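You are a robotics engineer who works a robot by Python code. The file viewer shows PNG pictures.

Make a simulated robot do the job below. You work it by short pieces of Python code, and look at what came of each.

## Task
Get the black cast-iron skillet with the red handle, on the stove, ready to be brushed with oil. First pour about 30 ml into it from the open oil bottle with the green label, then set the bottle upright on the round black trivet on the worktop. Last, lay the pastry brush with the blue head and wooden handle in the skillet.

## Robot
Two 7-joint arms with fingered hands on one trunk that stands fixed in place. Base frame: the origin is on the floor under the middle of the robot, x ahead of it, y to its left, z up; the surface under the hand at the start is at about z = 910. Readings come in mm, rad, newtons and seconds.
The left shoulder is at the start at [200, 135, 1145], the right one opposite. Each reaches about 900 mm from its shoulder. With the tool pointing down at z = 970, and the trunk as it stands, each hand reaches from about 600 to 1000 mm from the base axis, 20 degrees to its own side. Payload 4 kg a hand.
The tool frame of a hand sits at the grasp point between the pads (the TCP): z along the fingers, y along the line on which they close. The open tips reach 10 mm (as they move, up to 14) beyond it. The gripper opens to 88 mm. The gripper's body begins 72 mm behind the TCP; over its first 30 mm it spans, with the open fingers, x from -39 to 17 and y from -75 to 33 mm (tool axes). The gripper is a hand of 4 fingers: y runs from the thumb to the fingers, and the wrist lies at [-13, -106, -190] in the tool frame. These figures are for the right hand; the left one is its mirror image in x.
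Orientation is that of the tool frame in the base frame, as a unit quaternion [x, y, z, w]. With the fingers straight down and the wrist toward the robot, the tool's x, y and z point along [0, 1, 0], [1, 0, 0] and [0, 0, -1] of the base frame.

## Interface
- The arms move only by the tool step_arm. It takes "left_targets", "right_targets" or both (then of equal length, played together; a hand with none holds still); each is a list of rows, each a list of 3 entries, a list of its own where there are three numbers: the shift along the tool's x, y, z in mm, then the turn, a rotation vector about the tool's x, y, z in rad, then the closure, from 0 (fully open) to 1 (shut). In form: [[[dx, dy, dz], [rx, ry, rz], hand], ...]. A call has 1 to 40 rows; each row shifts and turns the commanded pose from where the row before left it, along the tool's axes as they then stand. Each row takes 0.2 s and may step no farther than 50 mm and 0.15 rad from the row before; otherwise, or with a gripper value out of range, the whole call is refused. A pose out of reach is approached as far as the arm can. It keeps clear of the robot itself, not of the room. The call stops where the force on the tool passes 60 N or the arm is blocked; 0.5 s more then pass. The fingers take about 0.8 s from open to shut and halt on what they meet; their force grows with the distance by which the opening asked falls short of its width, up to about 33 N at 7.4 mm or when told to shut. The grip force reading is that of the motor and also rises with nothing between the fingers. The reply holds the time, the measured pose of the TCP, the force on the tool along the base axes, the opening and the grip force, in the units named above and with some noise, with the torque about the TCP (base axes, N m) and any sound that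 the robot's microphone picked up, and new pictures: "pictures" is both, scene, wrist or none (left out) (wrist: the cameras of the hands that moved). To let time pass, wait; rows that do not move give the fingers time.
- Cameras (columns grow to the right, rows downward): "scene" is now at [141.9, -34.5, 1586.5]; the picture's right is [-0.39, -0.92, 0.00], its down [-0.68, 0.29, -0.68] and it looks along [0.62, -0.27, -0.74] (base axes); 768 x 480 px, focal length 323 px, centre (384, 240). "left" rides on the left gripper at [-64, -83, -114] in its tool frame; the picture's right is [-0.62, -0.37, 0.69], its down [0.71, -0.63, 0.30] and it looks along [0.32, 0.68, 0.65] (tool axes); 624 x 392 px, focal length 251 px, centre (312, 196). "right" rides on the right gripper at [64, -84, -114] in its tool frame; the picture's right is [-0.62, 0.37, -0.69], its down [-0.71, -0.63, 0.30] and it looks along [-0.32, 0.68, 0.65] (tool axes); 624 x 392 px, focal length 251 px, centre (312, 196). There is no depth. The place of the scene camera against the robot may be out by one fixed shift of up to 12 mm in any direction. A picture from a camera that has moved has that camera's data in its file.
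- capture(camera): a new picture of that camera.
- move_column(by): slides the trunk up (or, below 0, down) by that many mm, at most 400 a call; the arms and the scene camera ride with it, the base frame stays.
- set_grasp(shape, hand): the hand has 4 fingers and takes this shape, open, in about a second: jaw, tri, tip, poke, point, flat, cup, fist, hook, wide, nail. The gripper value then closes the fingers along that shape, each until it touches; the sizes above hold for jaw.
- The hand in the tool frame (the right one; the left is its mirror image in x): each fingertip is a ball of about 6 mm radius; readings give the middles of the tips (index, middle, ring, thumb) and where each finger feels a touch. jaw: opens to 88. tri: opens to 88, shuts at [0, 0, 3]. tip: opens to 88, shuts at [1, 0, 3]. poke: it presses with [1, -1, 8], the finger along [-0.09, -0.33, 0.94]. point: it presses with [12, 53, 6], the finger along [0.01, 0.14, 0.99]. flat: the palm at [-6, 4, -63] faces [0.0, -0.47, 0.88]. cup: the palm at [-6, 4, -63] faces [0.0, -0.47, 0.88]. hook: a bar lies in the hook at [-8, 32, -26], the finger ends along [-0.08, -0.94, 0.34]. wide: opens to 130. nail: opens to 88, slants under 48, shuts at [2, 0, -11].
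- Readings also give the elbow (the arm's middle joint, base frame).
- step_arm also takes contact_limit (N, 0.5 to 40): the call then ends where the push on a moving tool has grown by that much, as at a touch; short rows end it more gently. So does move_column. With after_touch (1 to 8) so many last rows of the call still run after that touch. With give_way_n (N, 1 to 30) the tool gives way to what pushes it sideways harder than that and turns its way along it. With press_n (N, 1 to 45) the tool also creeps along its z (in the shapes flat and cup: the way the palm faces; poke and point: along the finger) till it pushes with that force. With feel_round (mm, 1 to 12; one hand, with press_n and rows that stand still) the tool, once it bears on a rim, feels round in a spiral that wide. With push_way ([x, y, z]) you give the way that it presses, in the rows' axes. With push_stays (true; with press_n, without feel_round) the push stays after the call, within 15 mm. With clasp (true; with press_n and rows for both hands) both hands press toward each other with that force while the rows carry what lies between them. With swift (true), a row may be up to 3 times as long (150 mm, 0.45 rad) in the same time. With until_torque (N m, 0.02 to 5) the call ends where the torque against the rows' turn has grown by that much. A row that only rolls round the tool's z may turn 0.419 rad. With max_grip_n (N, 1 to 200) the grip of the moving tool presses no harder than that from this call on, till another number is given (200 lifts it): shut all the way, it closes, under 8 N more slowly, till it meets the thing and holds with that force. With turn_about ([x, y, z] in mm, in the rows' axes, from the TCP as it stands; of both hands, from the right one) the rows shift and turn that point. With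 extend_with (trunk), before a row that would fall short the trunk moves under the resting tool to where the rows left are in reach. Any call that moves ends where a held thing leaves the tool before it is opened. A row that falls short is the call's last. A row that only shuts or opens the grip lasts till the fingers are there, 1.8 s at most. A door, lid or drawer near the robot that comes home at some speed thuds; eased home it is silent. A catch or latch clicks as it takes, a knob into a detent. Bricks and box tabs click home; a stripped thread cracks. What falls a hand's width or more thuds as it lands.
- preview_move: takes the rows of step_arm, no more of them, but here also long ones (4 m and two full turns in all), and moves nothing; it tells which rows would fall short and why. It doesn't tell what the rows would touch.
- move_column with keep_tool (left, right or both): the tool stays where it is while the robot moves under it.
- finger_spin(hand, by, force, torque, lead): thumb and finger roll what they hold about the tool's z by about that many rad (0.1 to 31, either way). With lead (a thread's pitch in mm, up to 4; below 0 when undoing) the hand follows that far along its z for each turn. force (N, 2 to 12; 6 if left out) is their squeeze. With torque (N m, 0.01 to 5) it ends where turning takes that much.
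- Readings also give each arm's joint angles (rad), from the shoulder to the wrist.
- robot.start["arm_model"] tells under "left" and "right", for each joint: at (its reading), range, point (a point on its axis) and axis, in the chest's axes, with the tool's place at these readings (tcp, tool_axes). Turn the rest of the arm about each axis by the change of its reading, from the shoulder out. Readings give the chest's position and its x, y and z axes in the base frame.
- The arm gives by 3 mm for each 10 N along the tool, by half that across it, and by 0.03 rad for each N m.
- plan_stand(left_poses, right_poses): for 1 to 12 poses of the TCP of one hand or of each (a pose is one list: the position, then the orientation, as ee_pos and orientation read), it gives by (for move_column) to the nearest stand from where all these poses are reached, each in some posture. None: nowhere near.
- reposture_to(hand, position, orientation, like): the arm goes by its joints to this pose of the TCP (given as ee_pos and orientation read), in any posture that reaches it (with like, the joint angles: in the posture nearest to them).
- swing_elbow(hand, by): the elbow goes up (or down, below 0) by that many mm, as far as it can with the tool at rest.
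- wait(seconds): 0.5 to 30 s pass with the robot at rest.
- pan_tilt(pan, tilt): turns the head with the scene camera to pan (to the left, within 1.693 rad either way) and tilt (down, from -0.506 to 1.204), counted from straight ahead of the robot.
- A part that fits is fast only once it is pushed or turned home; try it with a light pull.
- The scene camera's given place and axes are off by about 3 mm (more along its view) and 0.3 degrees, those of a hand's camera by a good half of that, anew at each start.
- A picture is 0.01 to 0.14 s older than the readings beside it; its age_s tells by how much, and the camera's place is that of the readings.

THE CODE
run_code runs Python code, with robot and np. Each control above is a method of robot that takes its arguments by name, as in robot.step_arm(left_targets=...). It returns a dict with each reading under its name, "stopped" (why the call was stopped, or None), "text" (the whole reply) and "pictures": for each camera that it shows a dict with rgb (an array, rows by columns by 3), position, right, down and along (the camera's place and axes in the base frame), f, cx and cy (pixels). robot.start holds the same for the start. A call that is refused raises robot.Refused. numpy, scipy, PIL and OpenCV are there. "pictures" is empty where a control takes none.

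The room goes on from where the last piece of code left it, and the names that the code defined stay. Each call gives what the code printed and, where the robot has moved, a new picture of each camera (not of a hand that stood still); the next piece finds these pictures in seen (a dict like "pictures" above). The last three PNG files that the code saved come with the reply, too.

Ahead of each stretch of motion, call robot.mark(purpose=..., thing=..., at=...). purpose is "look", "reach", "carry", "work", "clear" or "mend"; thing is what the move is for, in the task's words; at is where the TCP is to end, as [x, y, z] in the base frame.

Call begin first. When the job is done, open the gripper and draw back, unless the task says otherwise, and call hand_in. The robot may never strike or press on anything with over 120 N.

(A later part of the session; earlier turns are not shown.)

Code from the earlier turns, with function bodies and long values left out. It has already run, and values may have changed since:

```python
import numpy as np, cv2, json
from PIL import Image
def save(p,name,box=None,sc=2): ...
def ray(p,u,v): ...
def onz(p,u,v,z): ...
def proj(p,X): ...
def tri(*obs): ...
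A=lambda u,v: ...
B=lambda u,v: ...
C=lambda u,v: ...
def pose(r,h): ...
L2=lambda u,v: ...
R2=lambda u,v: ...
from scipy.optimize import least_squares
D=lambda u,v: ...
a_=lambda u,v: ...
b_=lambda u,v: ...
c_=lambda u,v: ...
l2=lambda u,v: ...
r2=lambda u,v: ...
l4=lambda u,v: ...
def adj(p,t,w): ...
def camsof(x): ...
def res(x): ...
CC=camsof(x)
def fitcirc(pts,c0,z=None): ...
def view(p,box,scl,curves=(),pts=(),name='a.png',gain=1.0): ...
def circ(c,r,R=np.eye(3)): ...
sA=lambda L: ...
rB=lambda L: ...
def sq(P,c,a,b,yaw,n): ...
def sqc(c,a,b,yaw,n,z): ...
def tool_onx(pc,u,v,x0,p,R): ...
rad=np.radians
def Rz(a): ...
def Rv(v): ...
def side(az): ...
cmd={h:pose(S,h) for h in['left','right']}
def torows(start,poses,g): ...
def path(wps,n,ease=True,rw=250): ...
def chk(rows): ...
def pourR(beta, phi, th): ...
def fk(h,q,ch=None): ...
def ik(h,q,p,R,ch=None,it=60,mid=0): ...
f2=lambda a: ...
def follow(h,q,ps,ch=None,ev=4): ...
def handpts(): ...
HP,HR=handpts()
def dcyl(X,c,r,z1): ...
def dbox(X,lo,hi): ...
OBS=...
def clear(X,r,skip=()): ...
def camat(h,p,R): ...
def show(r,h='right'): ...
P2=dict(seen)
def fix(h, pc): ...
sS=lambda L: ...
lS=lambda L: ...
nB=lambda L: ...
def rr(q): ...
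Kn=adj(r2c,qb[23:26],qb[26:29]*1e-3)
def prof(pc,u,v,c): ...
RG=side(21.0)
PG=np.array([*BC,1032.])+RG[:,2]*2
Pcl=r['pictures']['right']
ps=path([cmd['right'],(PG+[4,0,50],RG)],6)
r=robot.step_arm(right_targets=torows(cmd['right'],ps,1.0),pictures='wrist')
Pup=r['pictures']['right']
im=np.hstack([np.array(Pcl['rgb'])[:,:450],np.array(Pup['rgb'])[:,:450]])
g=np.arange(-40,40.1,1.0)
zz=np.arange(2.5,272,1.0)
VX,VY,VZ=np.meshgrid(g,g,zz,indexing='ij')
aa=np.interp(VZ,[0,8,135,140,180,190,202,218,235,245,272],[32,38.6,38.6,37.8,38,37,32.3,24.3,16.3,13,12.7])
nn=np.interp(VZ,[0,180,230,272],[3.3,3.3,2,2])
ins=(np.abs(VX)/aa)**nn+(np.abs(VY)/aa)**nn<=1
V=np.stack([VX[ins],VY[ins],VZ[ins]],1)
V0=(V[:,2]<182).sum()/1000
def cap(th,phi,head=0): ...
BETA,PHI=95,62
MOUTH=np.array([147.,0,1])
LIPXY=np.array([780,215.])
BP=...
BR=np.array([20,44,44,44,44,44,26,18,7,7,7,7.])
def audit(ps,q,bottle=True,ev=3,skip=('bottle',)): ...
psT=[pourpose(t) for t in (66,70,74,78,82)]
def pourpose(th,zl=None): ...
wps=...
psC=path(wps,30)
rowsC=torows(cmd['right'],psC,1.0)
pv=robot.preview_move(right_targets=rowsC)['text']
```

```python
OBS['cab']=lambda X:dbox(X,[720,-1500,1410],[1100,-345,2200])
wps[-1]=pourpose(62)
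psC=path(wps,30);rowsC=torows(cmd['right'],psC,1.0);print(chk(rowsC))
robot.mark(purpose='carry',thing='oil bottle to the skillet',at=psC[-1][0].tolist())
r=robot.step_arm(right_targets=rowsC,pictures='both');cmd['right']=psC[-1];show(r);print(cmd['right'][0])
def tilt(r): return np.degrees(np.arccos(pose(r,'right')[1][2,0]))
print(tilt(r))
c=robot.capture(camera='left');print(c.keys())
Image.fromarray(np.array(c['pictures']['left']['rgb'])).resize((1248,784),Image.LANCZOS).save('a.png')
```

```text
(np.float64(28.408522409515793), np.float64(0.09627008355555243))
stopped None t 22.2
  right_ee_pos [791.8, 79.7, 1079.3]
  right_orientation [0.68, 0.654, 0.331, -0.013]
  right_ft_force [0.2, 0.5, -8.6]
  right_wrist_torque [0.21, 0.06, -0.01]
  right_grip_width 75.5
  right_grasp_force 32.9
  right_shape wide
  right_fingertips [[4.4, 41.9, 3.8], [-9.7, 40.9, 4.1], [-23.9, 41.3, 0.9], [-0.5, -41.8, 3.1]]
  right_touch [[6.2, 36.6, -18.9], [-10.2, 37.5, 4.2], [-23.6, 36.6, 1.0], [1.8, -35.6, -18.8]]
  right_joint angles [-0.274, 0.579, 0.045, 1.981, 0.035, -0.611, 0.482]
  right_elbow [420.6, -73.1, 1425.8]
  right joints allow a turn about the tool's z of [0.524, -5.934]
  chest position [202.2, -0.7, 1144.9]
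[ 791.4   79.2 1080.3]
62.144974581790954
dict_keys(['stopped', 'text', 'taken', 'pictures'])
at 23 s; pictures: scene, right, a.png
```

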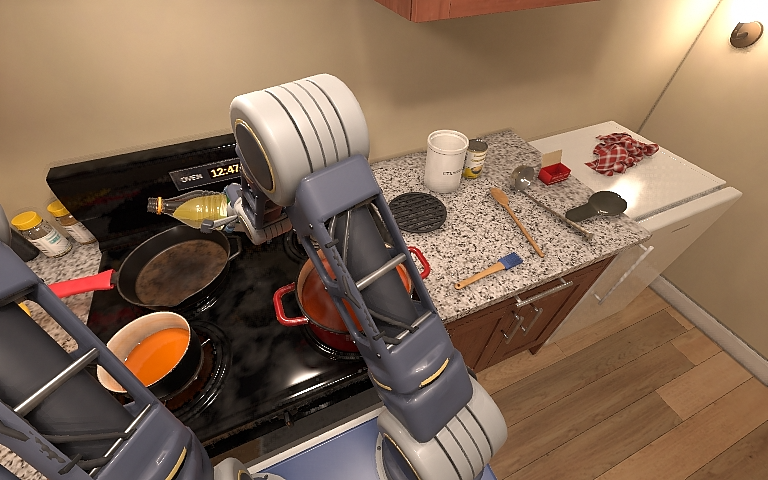

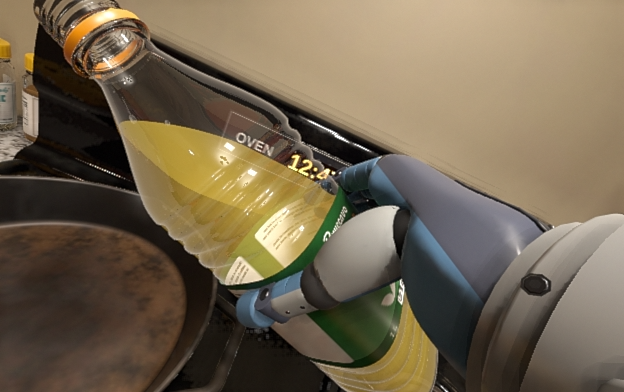

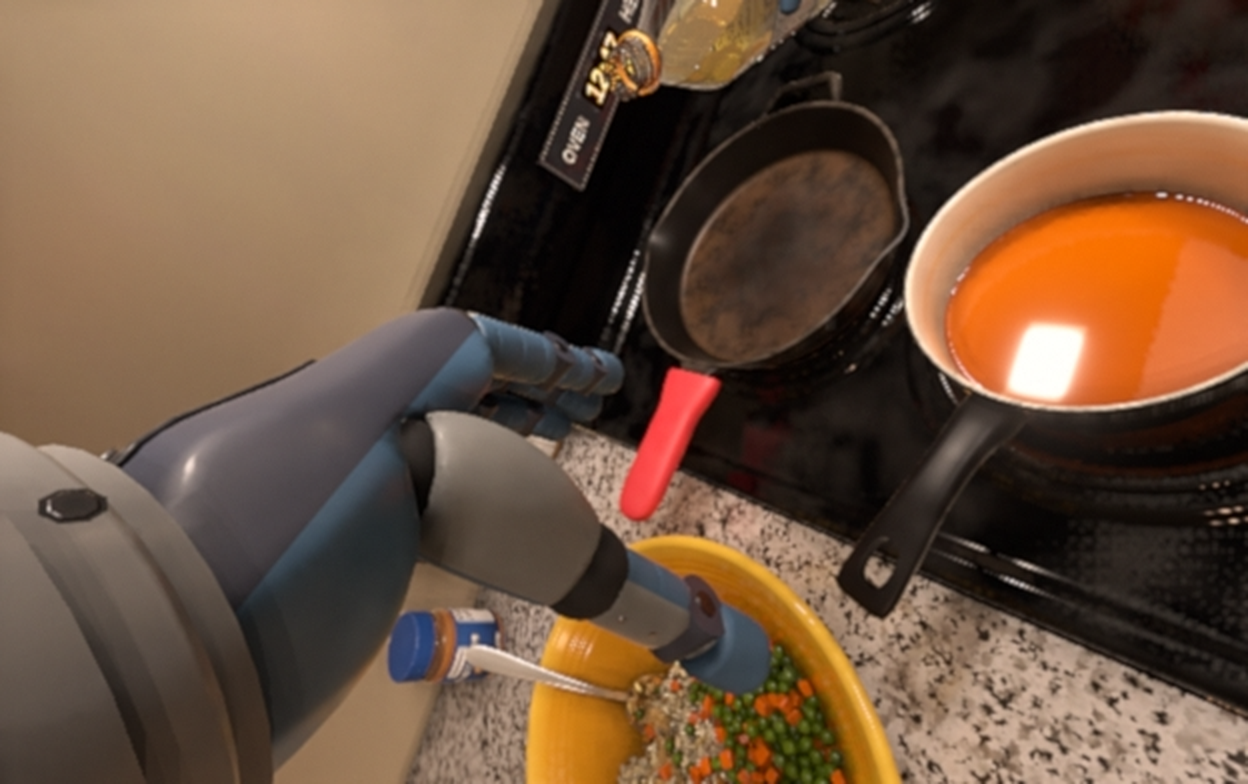

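```python
P62=dict(seen);r62=r
W=[]
for i in range(3):
    w=robot.wait(seconds=2);W.append(w['right_mean force']);print(w['right_mean force'],w['left_mean force'],w['right_wrist_torque'],w['right_ee_pos'],round(tilt(w),2))
print(w['text'])
view(P62['right'],(10,0,450,392),3,name='a.png')
```

```text
[-0.02, 0.26, -8.77] [-0.07, -0.04, -0.08] [0.17, 0.05, -0.02] [791.6, 79.9, 1079.3] 62.14
[-0.06, -0.02, -8.96] [0.0, 0.18, -0.06] [0.19, 0.02, -0.01] [791.6, 79.9, 1079.3] 62.14
[0.1, 0.04, -8.76] [0.14, 0.01, 0.11] [0.17, 0.03, 0.02] [791.6, 79.9, 1079.3] 62.14
clock: 29.2
left_ee_pos: [599.8, 441.6, 1190.1]
left_orientation: [0.864, 0.503, -0.001, -0.001]
left_ft_force: [-0.2, -0.1, -0.5]
left_mean force: [0.14, 0.01, 0.11]
left_wrist_torque: [-0.04, 0.01, -0.02]
left_grip_width: 87.5
left_grasp_force: 0.1
left_shape: jaw
left_fingertips: [[-5.0, 49.4, 1.5], [9.8, 50.2, 2.0], [23.1, 50.3, -0.1], [-0.3, -49.9, 0.5]]
left_joint angles: [0.234, 0.539, -0.935, 1.555, 1.084, 1.442, -1.892]
left_elbow: [393.9, 214.3, 1442.8]
right_ee_pos: [791.6, 79.9, 1079.3]
right_orientation: [0.68, 0.654, 0.331, -0.013]
right_ft_force: [0.0, -0.1, -8.6]
right_mean force: [0.1, 0.04, -8.76]
right_wrist_torque: [0.17, 0.03, 0.02]
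right_grip_width: 74.7
right_grasp_force: 33.0
right_shape: wide
right_fingertips: [[3.2, 41.6, 3.8], [-9.7, 40.9, 4.1], [-23.9, 41.3, 0.9], [0.8, -41.5, 3.4]]
right_touch: [[5.0, 35.7, -19.0], [-10.3, 38.3, 3.5], [-24.8, 37.2, 1.2], [1.5, -36.6, -18.2]]
right_joint angles: [-0.274, 0.579, 0.045, 1.983, 0.035, -0.611, 0.483]
right_elbow: [420.6, -73.1, 1425.8]
trunk travel left (down, up): [-600.0, 170.0]
chest position: [202.1, -0.7, 1144.9]
chest axes: [[1.0, 0.0, -0.0018], [0.0, 1.0, -0.0004], [0.0018, 0.0004, 1.0]]
head pan, tilt: [-0.403, 0.827]
at 29 s; pictures: scene, a.png
```

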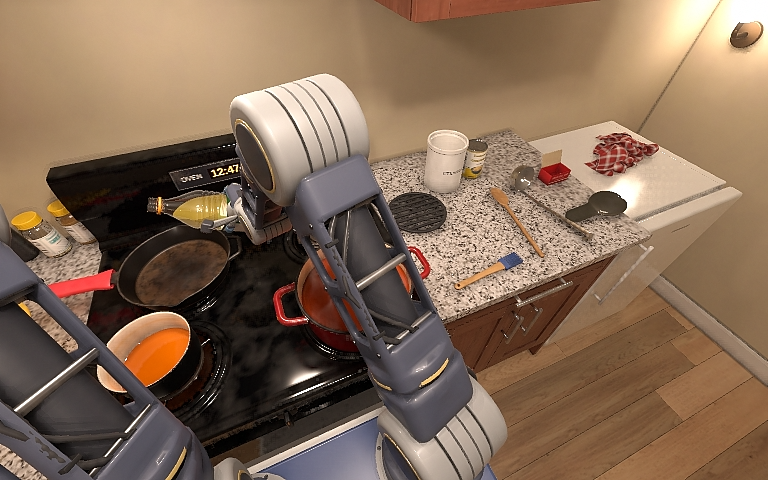

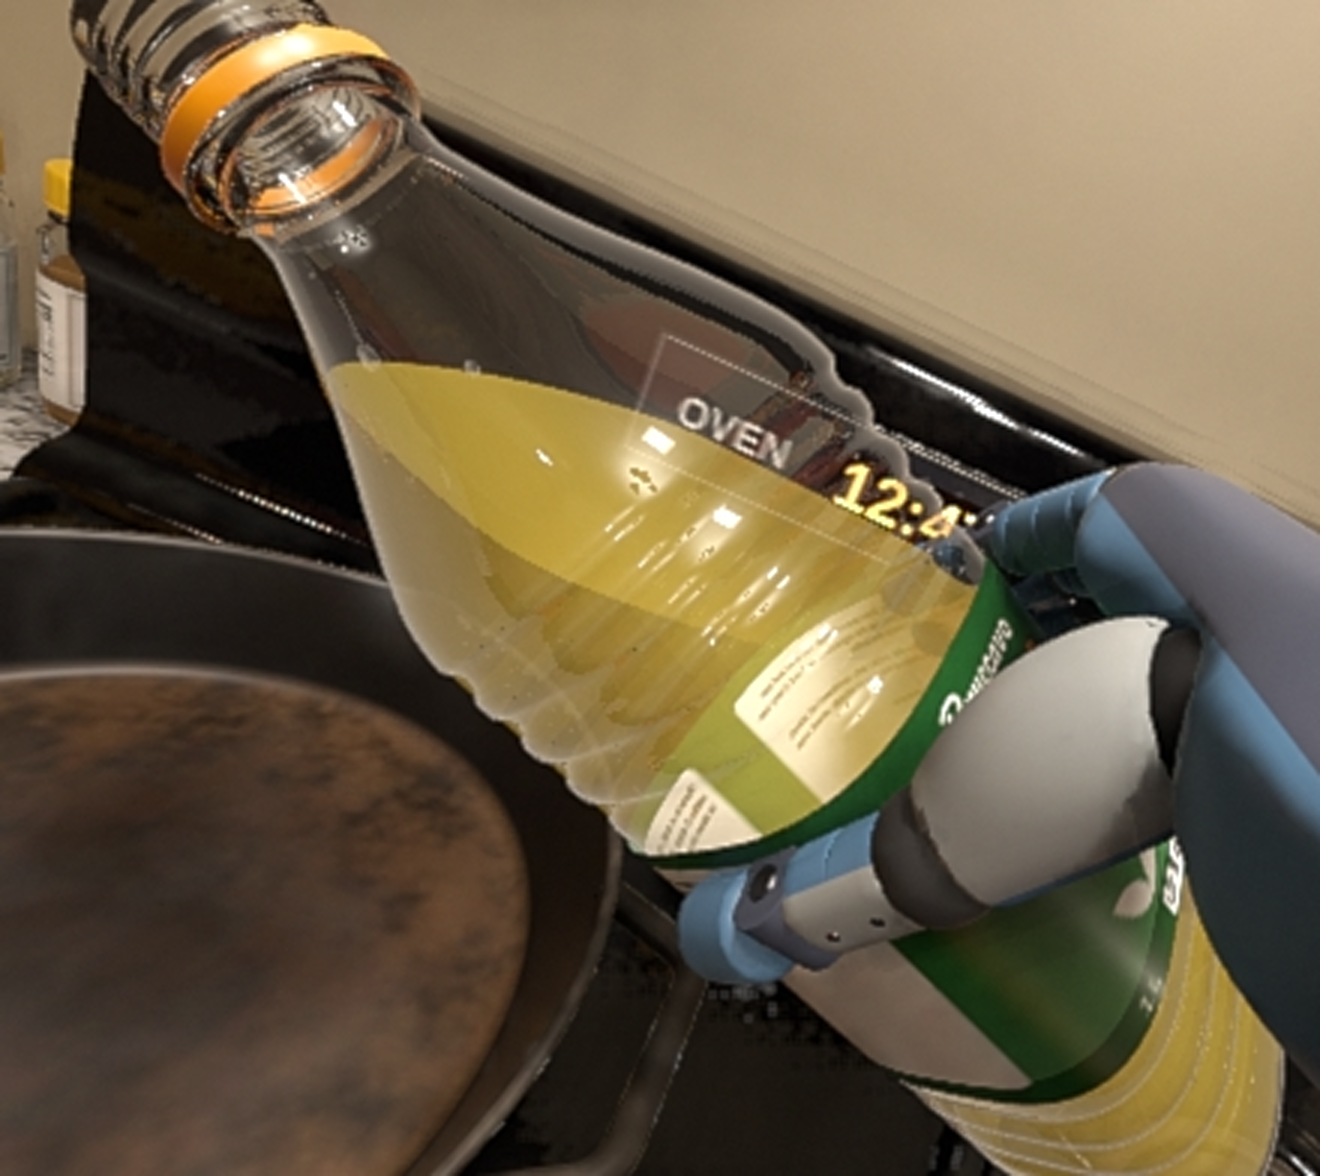

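```python
def camF(pc): return np.array(pc['position'],float),np.stack([pc['right'],pc['down'],pc['along']],1)
KZ=np.array([0,8,135,140,178,190,202,218,235,245,272.])
def rho(X,A,nb,zr):
    a=np.interp(X[...,2],KZ,A);n=np.interp(X[...,2],[0,180,zr,272],[nb,nb,2,2])
    return (np.abs(X[...,0])**n+np.abs(X[...,1])**n)**(1/n)-a
def dirs(uv): uv=np.array(uv,float);d=np.c_[(uv[:,0]-312)/251.2,(uv[:,1]-196)/251.2,np.ones(len(uv))];return d/np.linalg.norm(d,axis=1)[:,None]
T=np.arange(40,330,0.5)
def sil(o,R,uv,A,nb,zr):
    d=dirs(uv)@R.T;X=o+d[:,None]*T[None,:,None];return rho(X,A,nb,zr).min(1)
def atz(o,R,uv,z):
    d=dirs(uv)@R.T;return o+d*((z-o[2])/d[:,2])[:,None]
def curve_res(o,R,uv,z,a,n):
    C=sqc([0,0],a,a,0,n,z);t=np.linspace(0,1,len(C));C=np.stack([np.interp(np.linspace(0,1,1500),t,C[:,k]) for k in range(3)],1)
    Y=(C-o)@R;px=Y[:,:2]/Y[:,2:]*251.2+[312,196];uv=np.array(uv,float)
    j=np.linalg.norm(px[None]-uv[:,None],axis=2).argmin(1);j=np.clip(j,1,len(px)-2);tg=px[j+1]-px[j-1];tg/=np.linalg.norm(tg,axis=1)[:,None]+1e-9
    e=uv-px[j];return e[:,0]*tg[:,1]-e[:,1]*tg[:,0]
cv3=lambda L:[(10+u/3,v/3) for u,v in L];cv4=lambda L:[(50+u/4,105+v/4) for u,v in L]
O62=dict(top=cv3([(635,851),(700,852),(770,838),(840,795),(900,735),(950,655),(985,565),(720,695),(790,630)]),bot=cv3([(900,1082),(960,1097),(1040,1102),(1110,1078),(1160,1010),(1178,900)]),
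 ring=cv3([(162,150),(185,95),(240,50),(310,27),(370,40)]),sil=cv3([(262,243),(300,310),(335,390),(370,520),(400,600),(440,668),(790,985),(880,1070),(420,122),(480,165),(600,232),(720,283),(800,320),(830,350),(1010,590),(1215,930),(1275,1050)]))
On=dict(top=cv4([(590,803),(650,797),(700,765),(760,693),(830,595),(878,520),(845,488),(770,512),(700,575)]),bot=[],ring=cv4([(128,247),(160,200),(230,153),(300,127)]),
 sil=cv4([(340,182),(400,213),(500,252),(600,283),(680,305),(730,338),(900,510),(1080,685),(200,290),(240,350),(285,460),(320,555),(350,615),(385,650),(600,820),(770,950)]))
def rel(pc,Rb,pb):
    o,F=camF(pc);return Rb.T@(o-pb),Rb.T@F
on,Rn=rel(Kn,Rz(0.36),np.array([605.2,-373,910]));o6,R6=rel(fix('right',Pcl),Rz(0.36),np.array([605.2,-373,910]))
A0=np.array([33,39.4,39.4,39,39,37.8,33,25,17,14,14])
def unpack(z):
    A=A0.copy();A[1:3]=z[12];A[3:10]=z[13:20];A[10]=A[9]
    return (o6+z[:3],Rv(z[3:6]*1e-3)@R6),(on+z[6:9],Rv(z[9:12]*1e-3)@Rn),A,z[20],z[21],z[22:26]
def rr(z):
    c6,cn,A,nb,zr,(zt,zb,zg,rg_)=unpack(z);r=[]
    for (o,R),O in((c6,O62),(cn,On)):
        r+=list(sil(o,R,O['sil'],A,nb,zr)/0.5)+list(curve_res(o,R,O['top'],zt,A[1],nb)/0.8)+list(curve_res(o,R,O['ring'],zg,rg_,2)/0.8)
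        if O['bot']:r+=list(curve_res(o,R,O['bot'],zb,A[1],nb)/0.8)
    r+=list(z[:3]/5)+list(z[3:6]/30)+list(z[6:9]/1.5)+list(z[9:12]/5)+[(z[12]-39.4)/0.3]+list((z[13:20]-A0[3:10])/1.5)+[(nb-3.3)/0.3,(zr-230)/20,(zt-135.5)/1,(zb-61.5)/1,(zg-256)/2,(rg_-17.5)/1]
    return np.array(r)
s=least_squares(rr,np.r_[np.zeros(12),39.4,A0[3:10],3.3,230,135.5,61.5,256,17.5],diff_step=None,x_scale=1.0,loss='soft_l1');print(f2(s.x),np.std(s.fun))
c6,cn,AP,NB,ZR,LZ=unpack(s.x)
o,F=camF(fix('right',P62['right']));Rb=F@c6[1].T;pb=o-Rb@c6[0]
print('bottle tilt',np.degrees(np.arccos(Rb[2,2])),'mouth',pb+Rb@[0,0,271.7],'base',pb)
p,R=pose(r62,'right');print('in tool: base',R.T@(pb-p),'mouth',R.T@(pb+Rb@[0,0,271.7]-p))
```

```text
[-0.27, 5.44, 1.66, -25.23, 28.4, -22.37, 0.58, -0.21, 0.32, -2.59, 0.41, 0.25, 39.28, 39.0, 38.75, 37.85, 32.73, 24.83, 17.34, 14.17, 3.07, 225.17, 135.8, 58.84, 256.02, 16.76] 2.582658466108164
bottle tilt 59.80473547656453 mouth [ 783.4  210.3 1153. ] base [ 802.3  -23.8 1016.4]
in tool: base [-121.3   -1.8    7. ] mouth [150.1   4.2  -2.3]
at 29 s; pictures: none, as the robot has not moved
```

```python
print(np.round(s.fun,1))
def bcam(c): return dict(position=c[0],right=c[1][:,0],down=c[1][:,1],along=c[1][:,2],f=251.2,cx=312,cy=196)
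def ringsB(A,nb,zr,L): return [sqc([0,0],a,a,0,n,z) for z in [L[0],L[1],178,190,202,218,235,245,271.7] for a,n in [(np.interp(z,KZ,A),np.interp(z,[0,180,zr,272],[nb,nb,2,2]))]]+[circ([0,0,L[2]],L[3])]
pc=bcam(c6);pc['rgb']=P62['right']['rgb'];view(pc,(10,0,450,392),3,ringsB(AP,NB,ZR,LZ),name='a.png')
```

```text
[  1.1   0.4  -0.6   0.4  -0.9  -0.5  -0.7   0.8  -0.2   0.1  -0.    0.4   0.8   0.7  -0.7 -17.  -16.9   0.1   1.1   0.2   0.7  -0.1  -0.7   0.1
   0.2   2.7   1.2  -0.2  -0.1   0.1  -0.7  -0.1   0.7   1.4  -0.5  -2.   -0.4  -0.6   0.2   0.1  -0.7   0.6   0.5  -1.1   0.9   0.1  -0.5   0.3
  -0.1  -1.   -0.7   0.2   1.1  -0.8  -1.4  -1.2   0.8   0.6  -0.3   0.2  -2.   -1.4  -0.7   0.5  -0.1  -0.1  -0.1   1.1   0.3  -0.8   0.9  -0.7
   0.4  -0.1   0.2  -0.5   0.1   0.1  -0.4   0.   -0.2   0.   -0.2  -0.1   0.2   0.1  -0.8  -0.2   0.3  -2.7   0.   -0.7]
at 29 s; pictures: a.png
```

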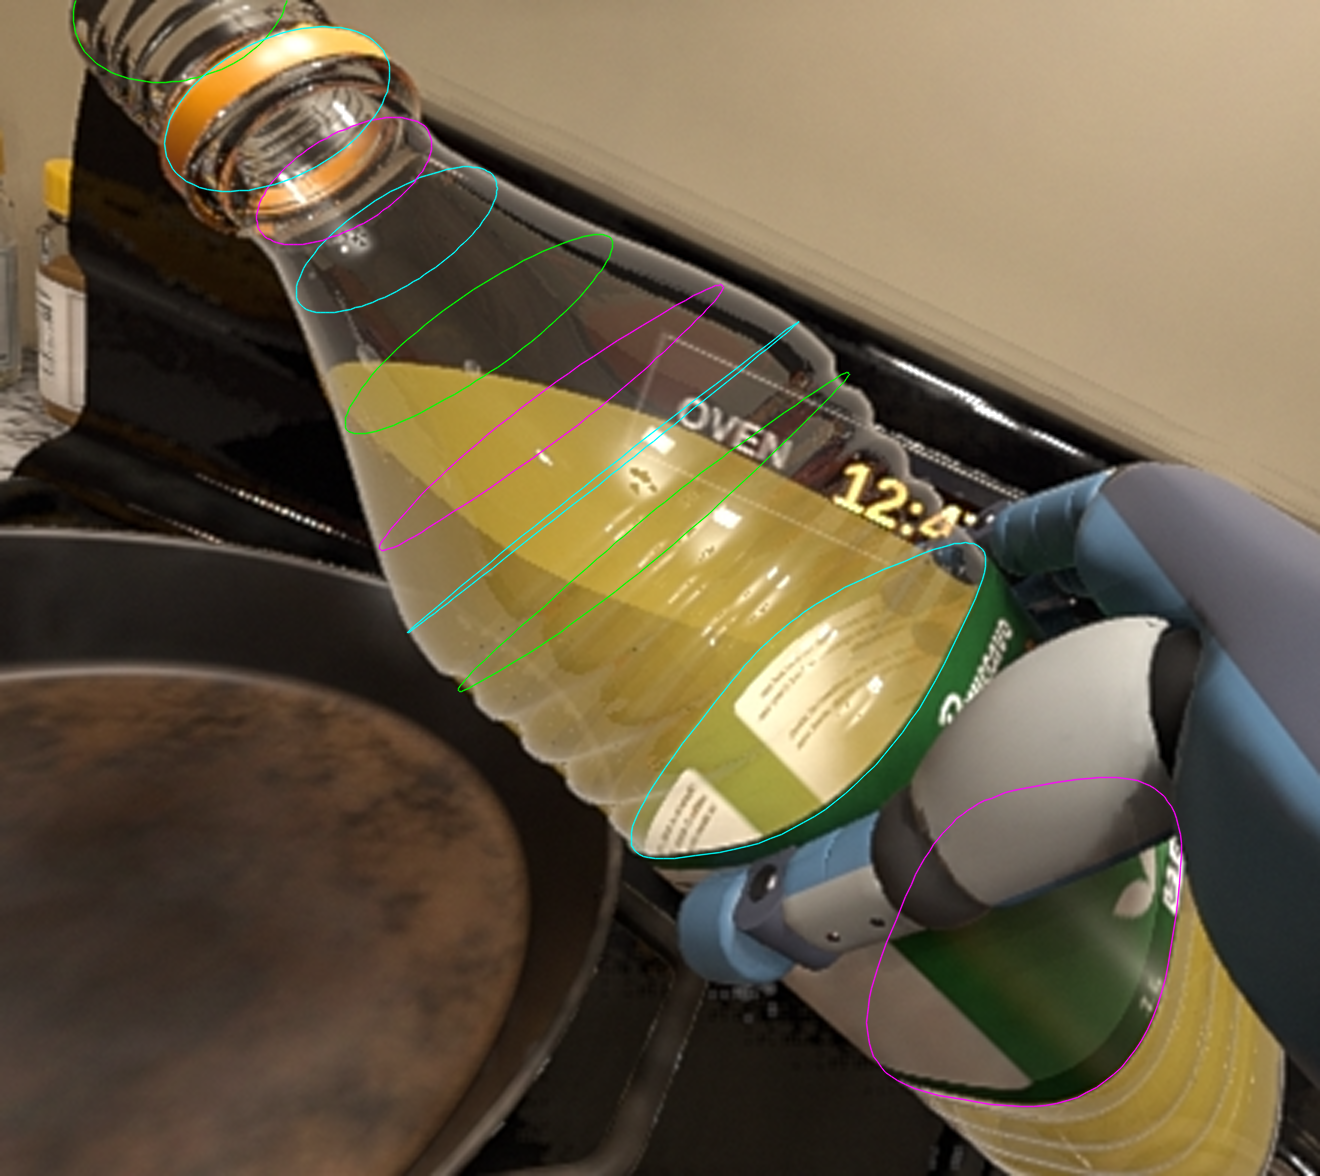

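```python
O62['sil']=O62['sil'][:-2]
s=least_squares(rr,s.x,loss='soft_l1');print(f2(s.x),np.std(s.fun))
c6,cn,AP,NB,ZR,LZ=unpack(s.x)
AI=AP-0.6
ins=rho(np.stack([VX,VY,VZ],-1),AI,NB,ZR)<=0
V=np.stack([VX[ins],VY[ins],VZ[ins]],1);V=V+np.random.default_rng(1).uniform(-.5,.5,V.shape);V=V.astype(np.float32)
print('upright oil',(V[:,2]<182).sum()/1000)
def yel(rgb):
    a=np.array(rgb).astype(float);return (a[...,1]-a[...,2])
def edge(pc,cols,v0=40,v1=260,thr=55):
    Y=cv2.GaussianBlur(yel(pc['rgb']),(0,0),0.6);out=[]
    for u in cols:
        c=Y[:,u]
        for v in range(v0,v1):
            if (c[v:v+10]>thr).all():
                lo=c[v-5:v-2].mean();hi=c[v+3:v+6].mean()
                if hi-lo>35:
                    seg=np.clip((c[v-3:v+4]-lo)/(hi-lo),0,1);out.append((u+.5,v+4-seg.sum()))
                break
    return np.array(out)
def farhit(c,uv):
    d=dirs(uv)@c[1].T;X=c[0]+d[:,None]*T[None,:,None];f=rho(X,AI,NB,ZR);P=[]
    for i in range(len(uv)):
        j=np.where(f[i]<0)[0]
        if len(j)<6:P.append([np.nan]*3);continue
        j=j[-1];a=f[i,j]/(f[i,j]-f[i,j+1]);P.append(X[i,j]*(1-a)+X[i,j+1]*a)
    return np.array(P)
def level(pc,c,cols=range(135,285,3),verbose=True):
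    o,F=camF(fix('right',pc));up=c[1]@F.T@np.array([0,0,1.])
    uv=edge(pc,cols);P=farhit(c,uv);ok=~np.isnan(P[:,0]);P=P[ok];h=P@up;hm=np.median(h)
    th=np.degrees(np.arccos(up[2]));lip=271.7*up[2]-13.0*np.sin(rad(th));d=V@up.astype(np.float32)
    if verbose:print('z',P[::4,2].round(0),'\nh',(h-hm)[::4])
    return dict(th=round(th,2),head=round(hm-lip,2),vol=round((d<hm).sum()/1000,1),cap=round((d<lip).sum()/1000,1),n=len(h),mad=round(np.median(abs(h-hm)),2))
print(level(P62['right'],c6))
for i in range(2):print(level(robot.capture(camera='right')['pictures']['right'],c6,verbose=False))
o,F=camF(fix('right',P62['right']));Rb=F@c6[1].T;pb=o-Rb@c6[0];p,R=pose(r62,'right');print('in tool: base',R.T@(pb-p),'mouth',R.T@(pb+Rb@[0,0,271.7]-p))
```

```text
[0.37, 5.91, -0.36, -27.96, 14.71, -26.95, 0.47, -0.21, 0.31, -2.85, 0.93, 0.38, 39.33, 39.0, 38.52, 37.61, 32.57, 24.9, 17.32, 14.25, 3.17, 222.47, 135.78, 60.69, 255.83, 16.99] 0.6832179706634333
upright oil 951.54
z [227. 225. 222. 218. 214. 209. 204. 198. 183. 175. 167. 159.] 
h [ 0.3  0.4  0.3  0.3  0.3  0.1 -0.1 -0.2 -1.2 -1.1 -1.9 -1.1]
{'th': np.float64(60.43), 'head': np.float64(-28.68), 'vol': np.float64(948.8), 'cap': np.float64(1105.9), 'n': 45, 'mad': np.float64(0.33)}
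{'th': np.float64(60.45), 'head': np.float64(-28.54), 'vol': np.float64(949.8), 'cap': np.float64(1105.9), 'n': 43, 'mad': np.float64(0.36)}
{'th': np.float64(60.45), 'head': np.float64(-28.61), 'vol': np.float64(949.2), 'cap': np.float64(1105.9), 'n': 45, 'mad': np.float64(0.4)}
in tool: base [-121.2   -2.3    4.2] mouth [150.4   4.4  -1.4]
at 29 s; pictures: none, as the robot has not moved
```

```python
robot.mark(purpose='work',thing='pour 30 ml of oil into the skillet',at=pourpose(78)[0].tolist())
def tiltto(ths,pics='wrist'):
    ps=[pourpose(t) for t in ths];r=robot.step_arm(right_targets=torows(cmd['right'],ps,1.0),pictures=pics);cmd['right']=ps[-1];return r
r=tiltto([63,65,67.3,69.6,71.6,73.2,74.3,74.8,75]);print(r['stopped'],r['clock'],tilt(r),r['right_ee_pos'],r['right_ft_force'])
pcs=[r['pictures']['right']]+[robot.capture(camera='right')['pictures']['right'] for i in range(2)]
for pc in pcs:print(level(pc,c6,cols=range(120,285,3),verbose=pc is pcs[-1]))
P75=pcs[-1]
pc=bcam(c6);pc['rgb']=P75['rgb'];view(pc,(0,0,440,392),3,ringsB(AP,NB,ZR,LZ)[:2]+ringsB(AP,NB,ZR,LZ)[-2:],name='a.png')
```

```text
None 32.1 75.16195032688188 [793.5, 69.3, 1057.5] [1.0, -0.9, -8.7]
{'th': np.float64(73.47), 'head': np.float64(-57.56), 'vol': np.float64(224.8), 'cap': np.float64(995.9), 'n': 18, 'mad': np.float64(6.31)}
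{'th': np.float64(73.46), 'head': np.float64(-56.51), 'vol': np.float64(237.4), 'cap': np.float64(996.1), 'n': 19, 'mad': np.float64(7.23)}
z [198. 132. 130. 135. 117.] 
h [13.9 -8.9 -5.2  7.3  1.9]
{'th': np.float64(73.46), 'head': np.float64(-56.5), 'vol': np.float64(237.4), 'cap': np.float64(996.1), 'n': 19, 'mad': np.float64(7.35)}
at 33 s; pictures: scene, right, a.png
```

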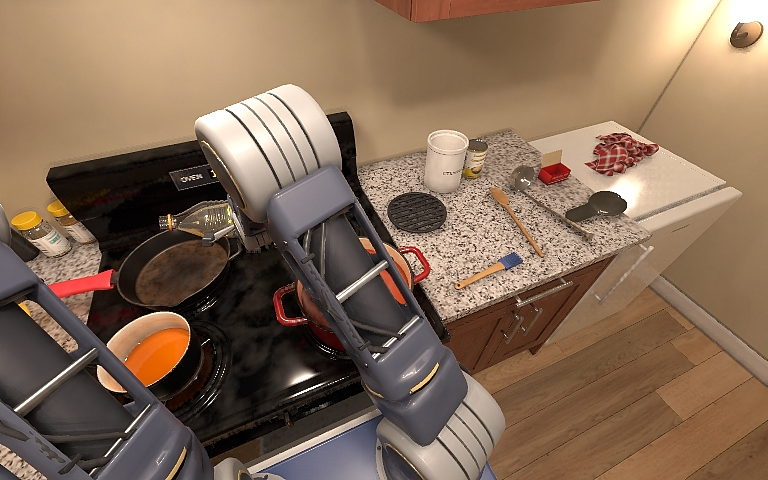

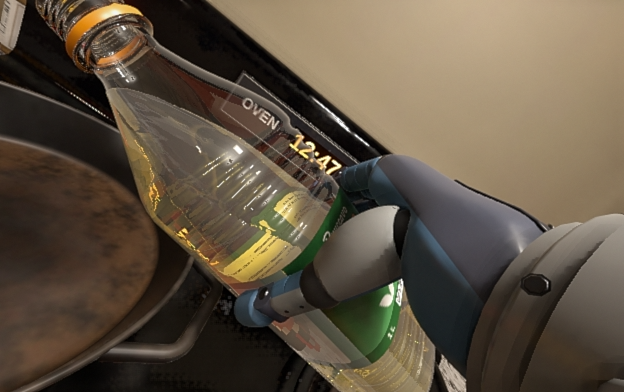

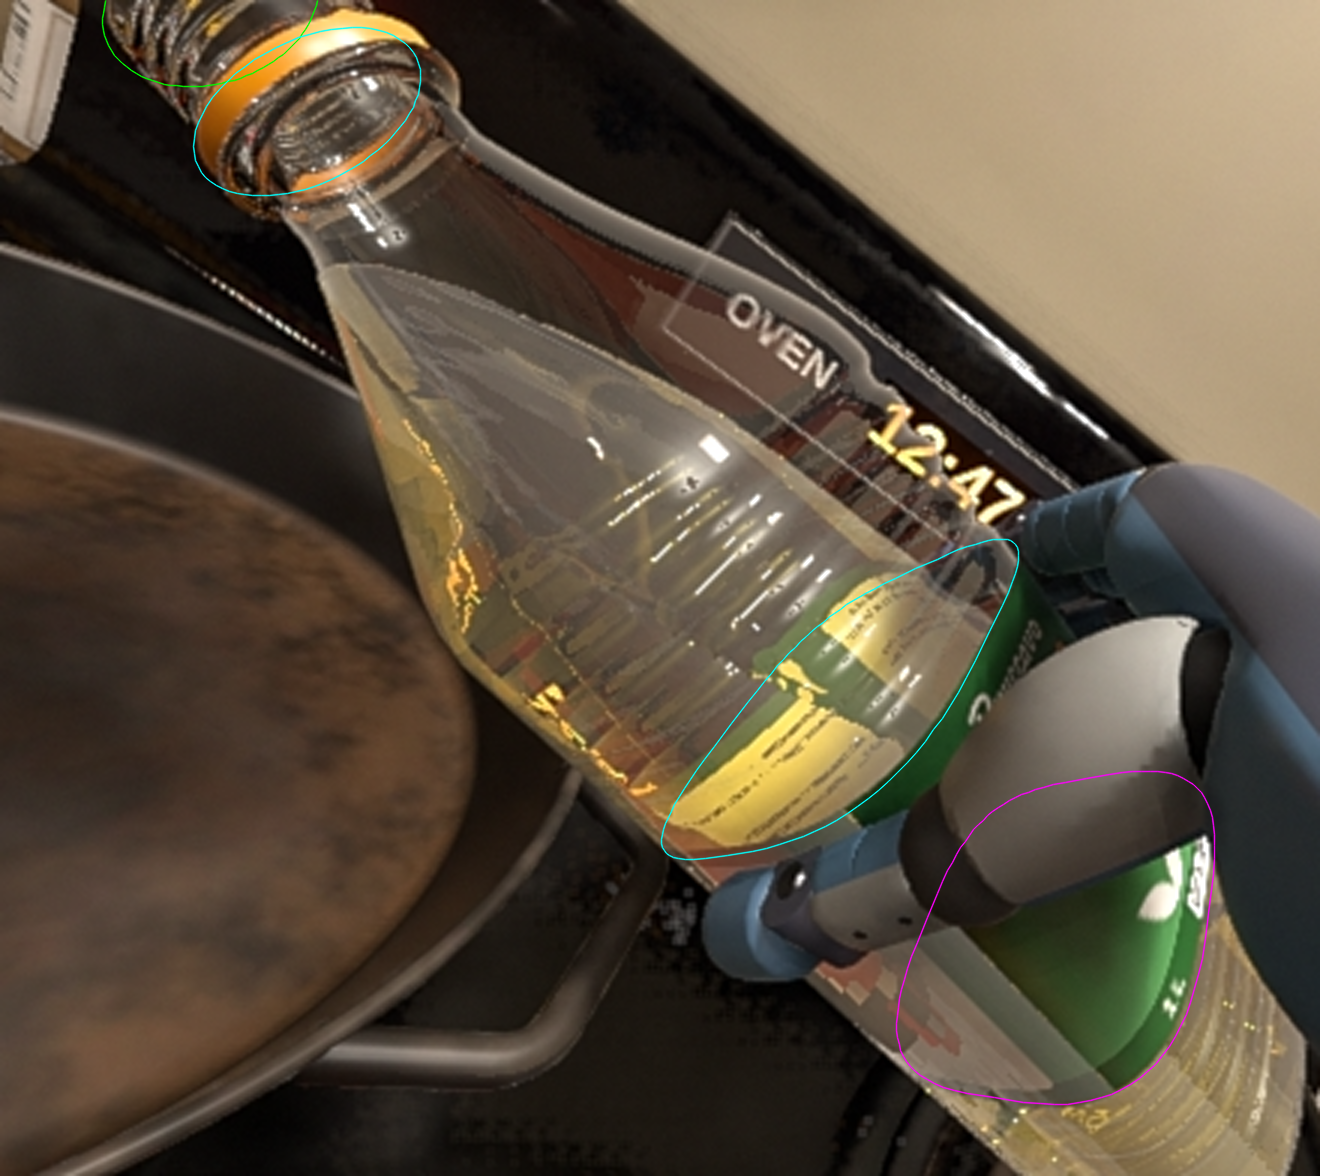

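```python
cl=robot.capture(camera='left')['pictures']['left'];cr=robot.capture(camera='right')['pictures']['right'];cs=robot.capture(camera='scene')['pictures']['scene']
view(cl,(290,0,470,200),5,name='a.png',gain=1.3)
view(cr,(20,0,360,240),4,name='b.png',gain=1.3)
view(cs,(110,185,260,315),7,name='c.png',gain=1.3)
L75,S75=cl,cs
```

```text
at 33 s; pictures: a.png, b.png, c.png
```

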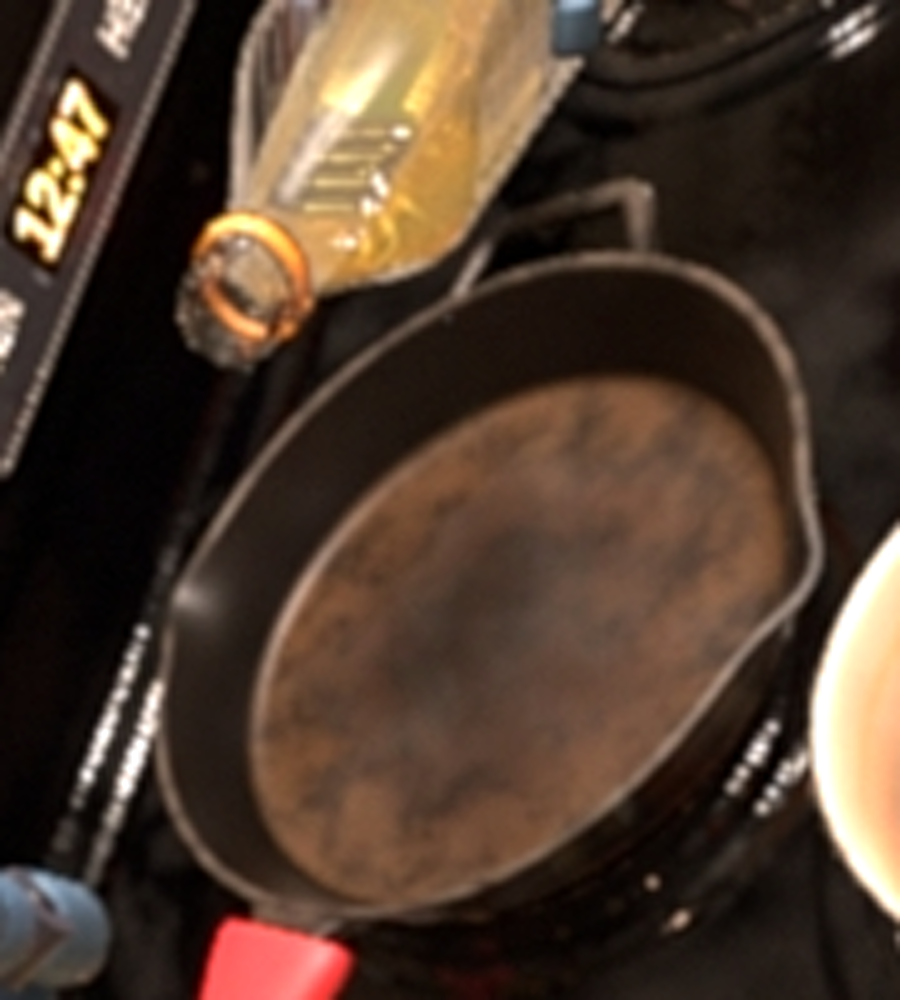

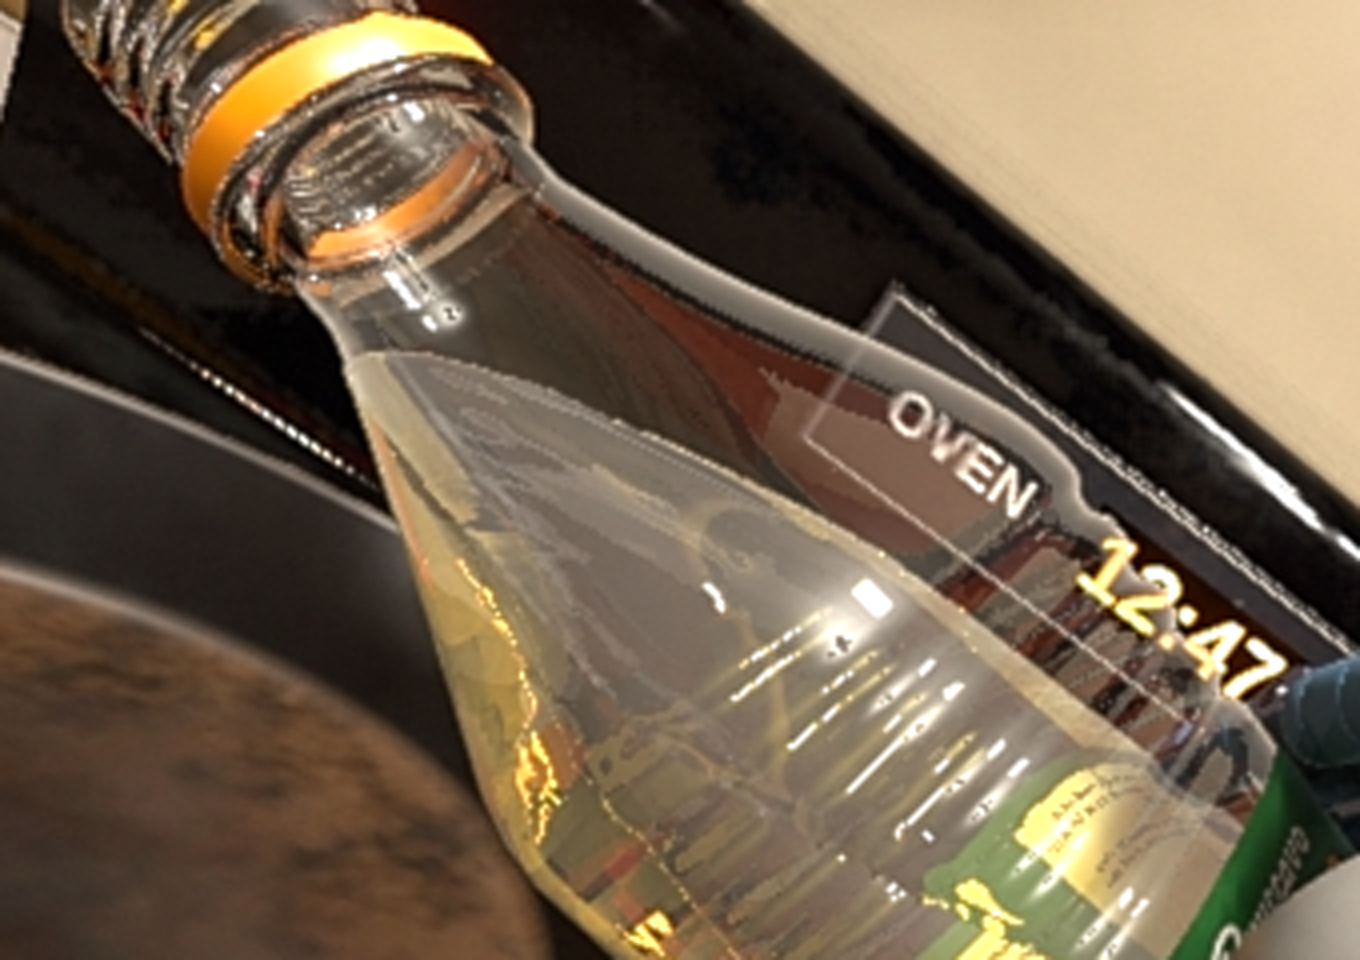

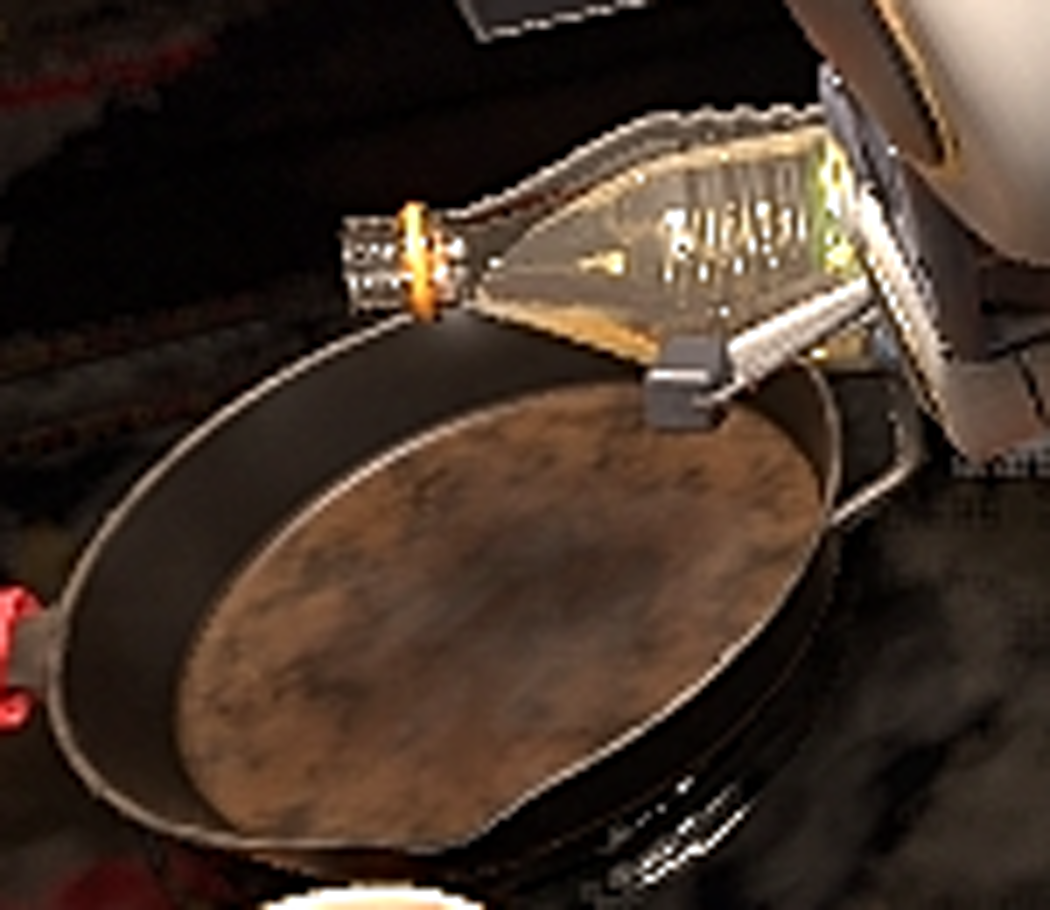

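```python
import time
cvb=lambda L:[(20+u/4,v/4) for u,v in L];cva=lambda L:[(u/3,v/3) for u,v in L]
O75=dict(ring=cvb([(181,190),(200,130),(260,68),(330,25),(390,12),(450,25)]),top=cva([(1015,562),(985,640),(940,725),(900,772)]),
 bot=cva([(1213,880),(1200,970),(1170,1050),(1130,1088)]),sil=cvb([(300,295),(330,335),(535,150),(580,187),(700,255),(800,310),(900,352),(1000,402),(1050,435),(1275,745)]))
def fitpose(O,cp):
    def mk(z):
        R_=Rv(z[3:]*1e-3);g=np.array([0,0,118.]);return (g+R_@(cp[0]-g)+z[:3],R_@cp[1])
    def rr(z):
        o,R=mk(z)
        return np.r_[sil(o,R,O['sil'],AP,NB,ZR)/0.4,curve_res(o,R,O['top'],LZ[0],AP[1],NB)/0.8,curve_res(o,R,O['ring'],LZ[2],LZ[3],2)/0.6,curve_res(o,R,O['bot'],LZ[1],AP[1],NB)/0.8,z[:3]/1.0,z[3:]/np.array([30,30,10])]
    s=least_squares(rr,np.zeros(6),loss='soft_l1');print(f2(s.x),np.round(s.fun,1));return mk(s.x)
c75=fitpose(O75,c6)
def bproj(c,X): Y=(np.array(X,float)-c[0])@c[1];return Y[...,:2]/Y[...,2:]*251.2+[312,196]
def ringpts(pc,c):
    # outer edge of the orange band, searched along the model's normal
    a=np.array(pc['rgb']).astype(np.float32);M=a[...,0]
    C=circ([0,0,LZ[2]],LZ[3]);px=bproj(c,C);cen=px.mean(0);out=[]
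    for i in range(1,len(px)-1):
        t=px[i+1]-px[i-1];n=np.array([t[1],-t[0]]);n/=np.linalg.norm(n)
        if n@(px[i]-cen)<0:n=-n
        if n@[-0.6,-0.8]<0.2:continue
        s_=np.arange(-9,9.01,0.25);q=px[i]+s_[:,None]*n-0.5
        if q[:,1].min()<0:
            k=q[:,1]>=0;s_=s_[k];q=q[k]
        if len(s_)<20:continue
        O_=cv2.remap(a[...,0]-a[...,2],q[None,:,0].astype(np.float32),q[None,:,1].astype(np.float32),cv2.INTER_LINEAR)[0]
        g=np.convolve(O_,[1,1,1,1,0,-1,-1,-1,-1],'same');g[:5]=0;g[-5:]=0;j=g.argmin()
        if g[j]<-150:out.append(px[i]+s_[j]*n)
    return np.array(out)
def track(pc,c):
    uv=ringpts(pc,c)
    def mk(z):
        R_=Rv(np.r_[z,0]*1e-3);g=np.array([0,0,118.]);return (g+R_@(c[0]-g),R_@c[1])
    s=least_squares(lambda z:np.r_[curve_res(*mk(z),uv,LZ[2],LZ[3],2)/0.5,z/40],np.zeros(2),loss='soft_l1');return mk(s.x),s.x
def edge2(pc,c,h0,win=12):
    o,F=camF(fix('right',pc));up=c[1]@F.T@np.array([0,0,1.])
    G=cv2.GaussianBlur(np.array(pc['rgb']).astype(np.float32)[...,1],(0,0),0.7)
    out=[]
    for u in range(124,286,3):
        vs=np.arange(50,240,1.0);P=farhit(c,np.c_[np.full(len(vs),u+.5),vs]);h=P@up
        ok=~np.isnan(h)
        if not ok.any():continue
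        v0=int(vs[ok][np.abs(h[ok]-h0).argmin()]);col=G[:,u]
        sc_=[np.min(col[v+1:v+7])+col[v+1:v+7].mean()-col[v-6:v].mean()-np.median(col[v-6:v]) for v in range(v0-win,v0+win)]
        v=v0-win+int(np.argmax(sc_));g=np.clip(np.diff(col[v-3:v+4]),0,None)**2
        if max(sc_)>25:out.append((u+.5,(g*np.arange(v-2,v+4)).sum()/g.sum()))
    return np.array(out),up
def level2(pc,c,h0=None,verbose=False,name=None):
    c,dz=track(pc,c);o,F=camF(fix('right',pc));up=c[1]@F.T@np.array([0,0,1.]);d=V@up.astype(np.float32)
    if h0 is None:h0=np.partition(d,935000)[935000]
    uv,up=edge2(pc,c,h0,win=8);P=farhit(c,uv);ok=~np.isnan(P[:,0]);P=P[ok];uv=uv[ok];h=P@up
    th=np.degrees(np.arccos(up[2]));lip=271.7*up[2]-13.0*np.sin(rad(th))
    hm=np.median(h);hb=np.median(h[P[:,2]<200]);hn=np.median(h[P[:,2]>=200])
    if verbose:print('z',P[::3,2].round(0),'\nh',(h-hm)[::3])
    if name:
        q=bcam(c);q['rgb']=pc['rgb'];view(q,(0,0,360,260),4,ringsB(AP,NB,ZR,LZ)[-2:],pts=P,name=name,gain=1.3)
    return dict(th=float(round(th,2)),head=float(round(hn-lip,2)),volbody=float(round((d<hb).sum()/1000,1)),volneck=float(round((d<hn).sum()/1000,1)),cap=float(round((d<lip).sum()/1000,1)),n=len(h),mad=float(round(np.median(abs(h-hm)),2)),dz=f2(dz))
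print(level2(P62['right'],c6,verbose=True))
for pc in pcs:print(level2(pc,c75))
print(level2(cr,c75,verbose=True,name='a.png'))
```

```text
[0.84, -0.36, -0.47, -7.78, 10.81, -2.14] [ 2.4  0.8  0.6 -0.3  1.6  0.4  1.1  0.3  0.4 -5.   2.8  1.5 -0.2 -0.4  1.3 -2.5 -3.   0.2  1.2  0.1 -0.1  0.  -0.5 -0.2  0.8 -0.4 -0.5 -0.3  0.4
 -0.2]
z [228. 227. 225. 223. 221. 218. 215. 211. 208. 204. 199. 193. 190. 184. 172. 170. 163.] 
h [ 0.9  0.6  0.3  0.2  0.3  0.2  0.2  0.2 -0.  -0.2 -0.4 -2.7 -1.1 -1.  -7.5 -1.3 -1.2]
{'th': 60.45, 'head': -28.35, 'volbody': 939.7, 'volneck': 951.0, 'cap': 1105.9, 'n': 51, 'mad': 0.48, 'dz': [0.08, -0.37]}
{'th': 72.66, 'head': -9.19, 'volbody': 920.1, 'volneck': 918.8, 'cap': 1008.9, 'n': 53, 'mad': 0.37, 'dz': [-4.28, -1.07]}
{'th': 72.7, 'head': -9.22, 'volbody': 915.3, 'volneck': 917.6, 'cap': 1008.3, 'n': 53, 'mad': 0.31, 'dz': [-4.16, -1.92]}
{'th': 72.69, 'head': -9.25, 'volbody': 915.2, 'volneck': 917.6, 'cap': 1008.5, 'n': 53, 'mad': 0.31, 'dz': [-3.93, -1.59]}
z [246. 237. 235. 232. 229. 225. 221. 217. 213. 208. 204. 198. 193. 186. 179. 173. 165. 158.] 
h [ 4.7 -1.3 -0.9 -0.3 -0.2 -0.5  0.2  0.4  0.4  0.3  0.3  0.3  0.   0.1 -0.3 -0.  -0.2 -0.2]
{'th': 72.71, 'head': -9.21, 'volbody': 915.3, 'volneck': 917.7, 'cap': 1008.2, 'n': 53, 'mad': 0.3, 'dz': [-4.07, -1.97]}
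at 33 s; pictures: a.png
```

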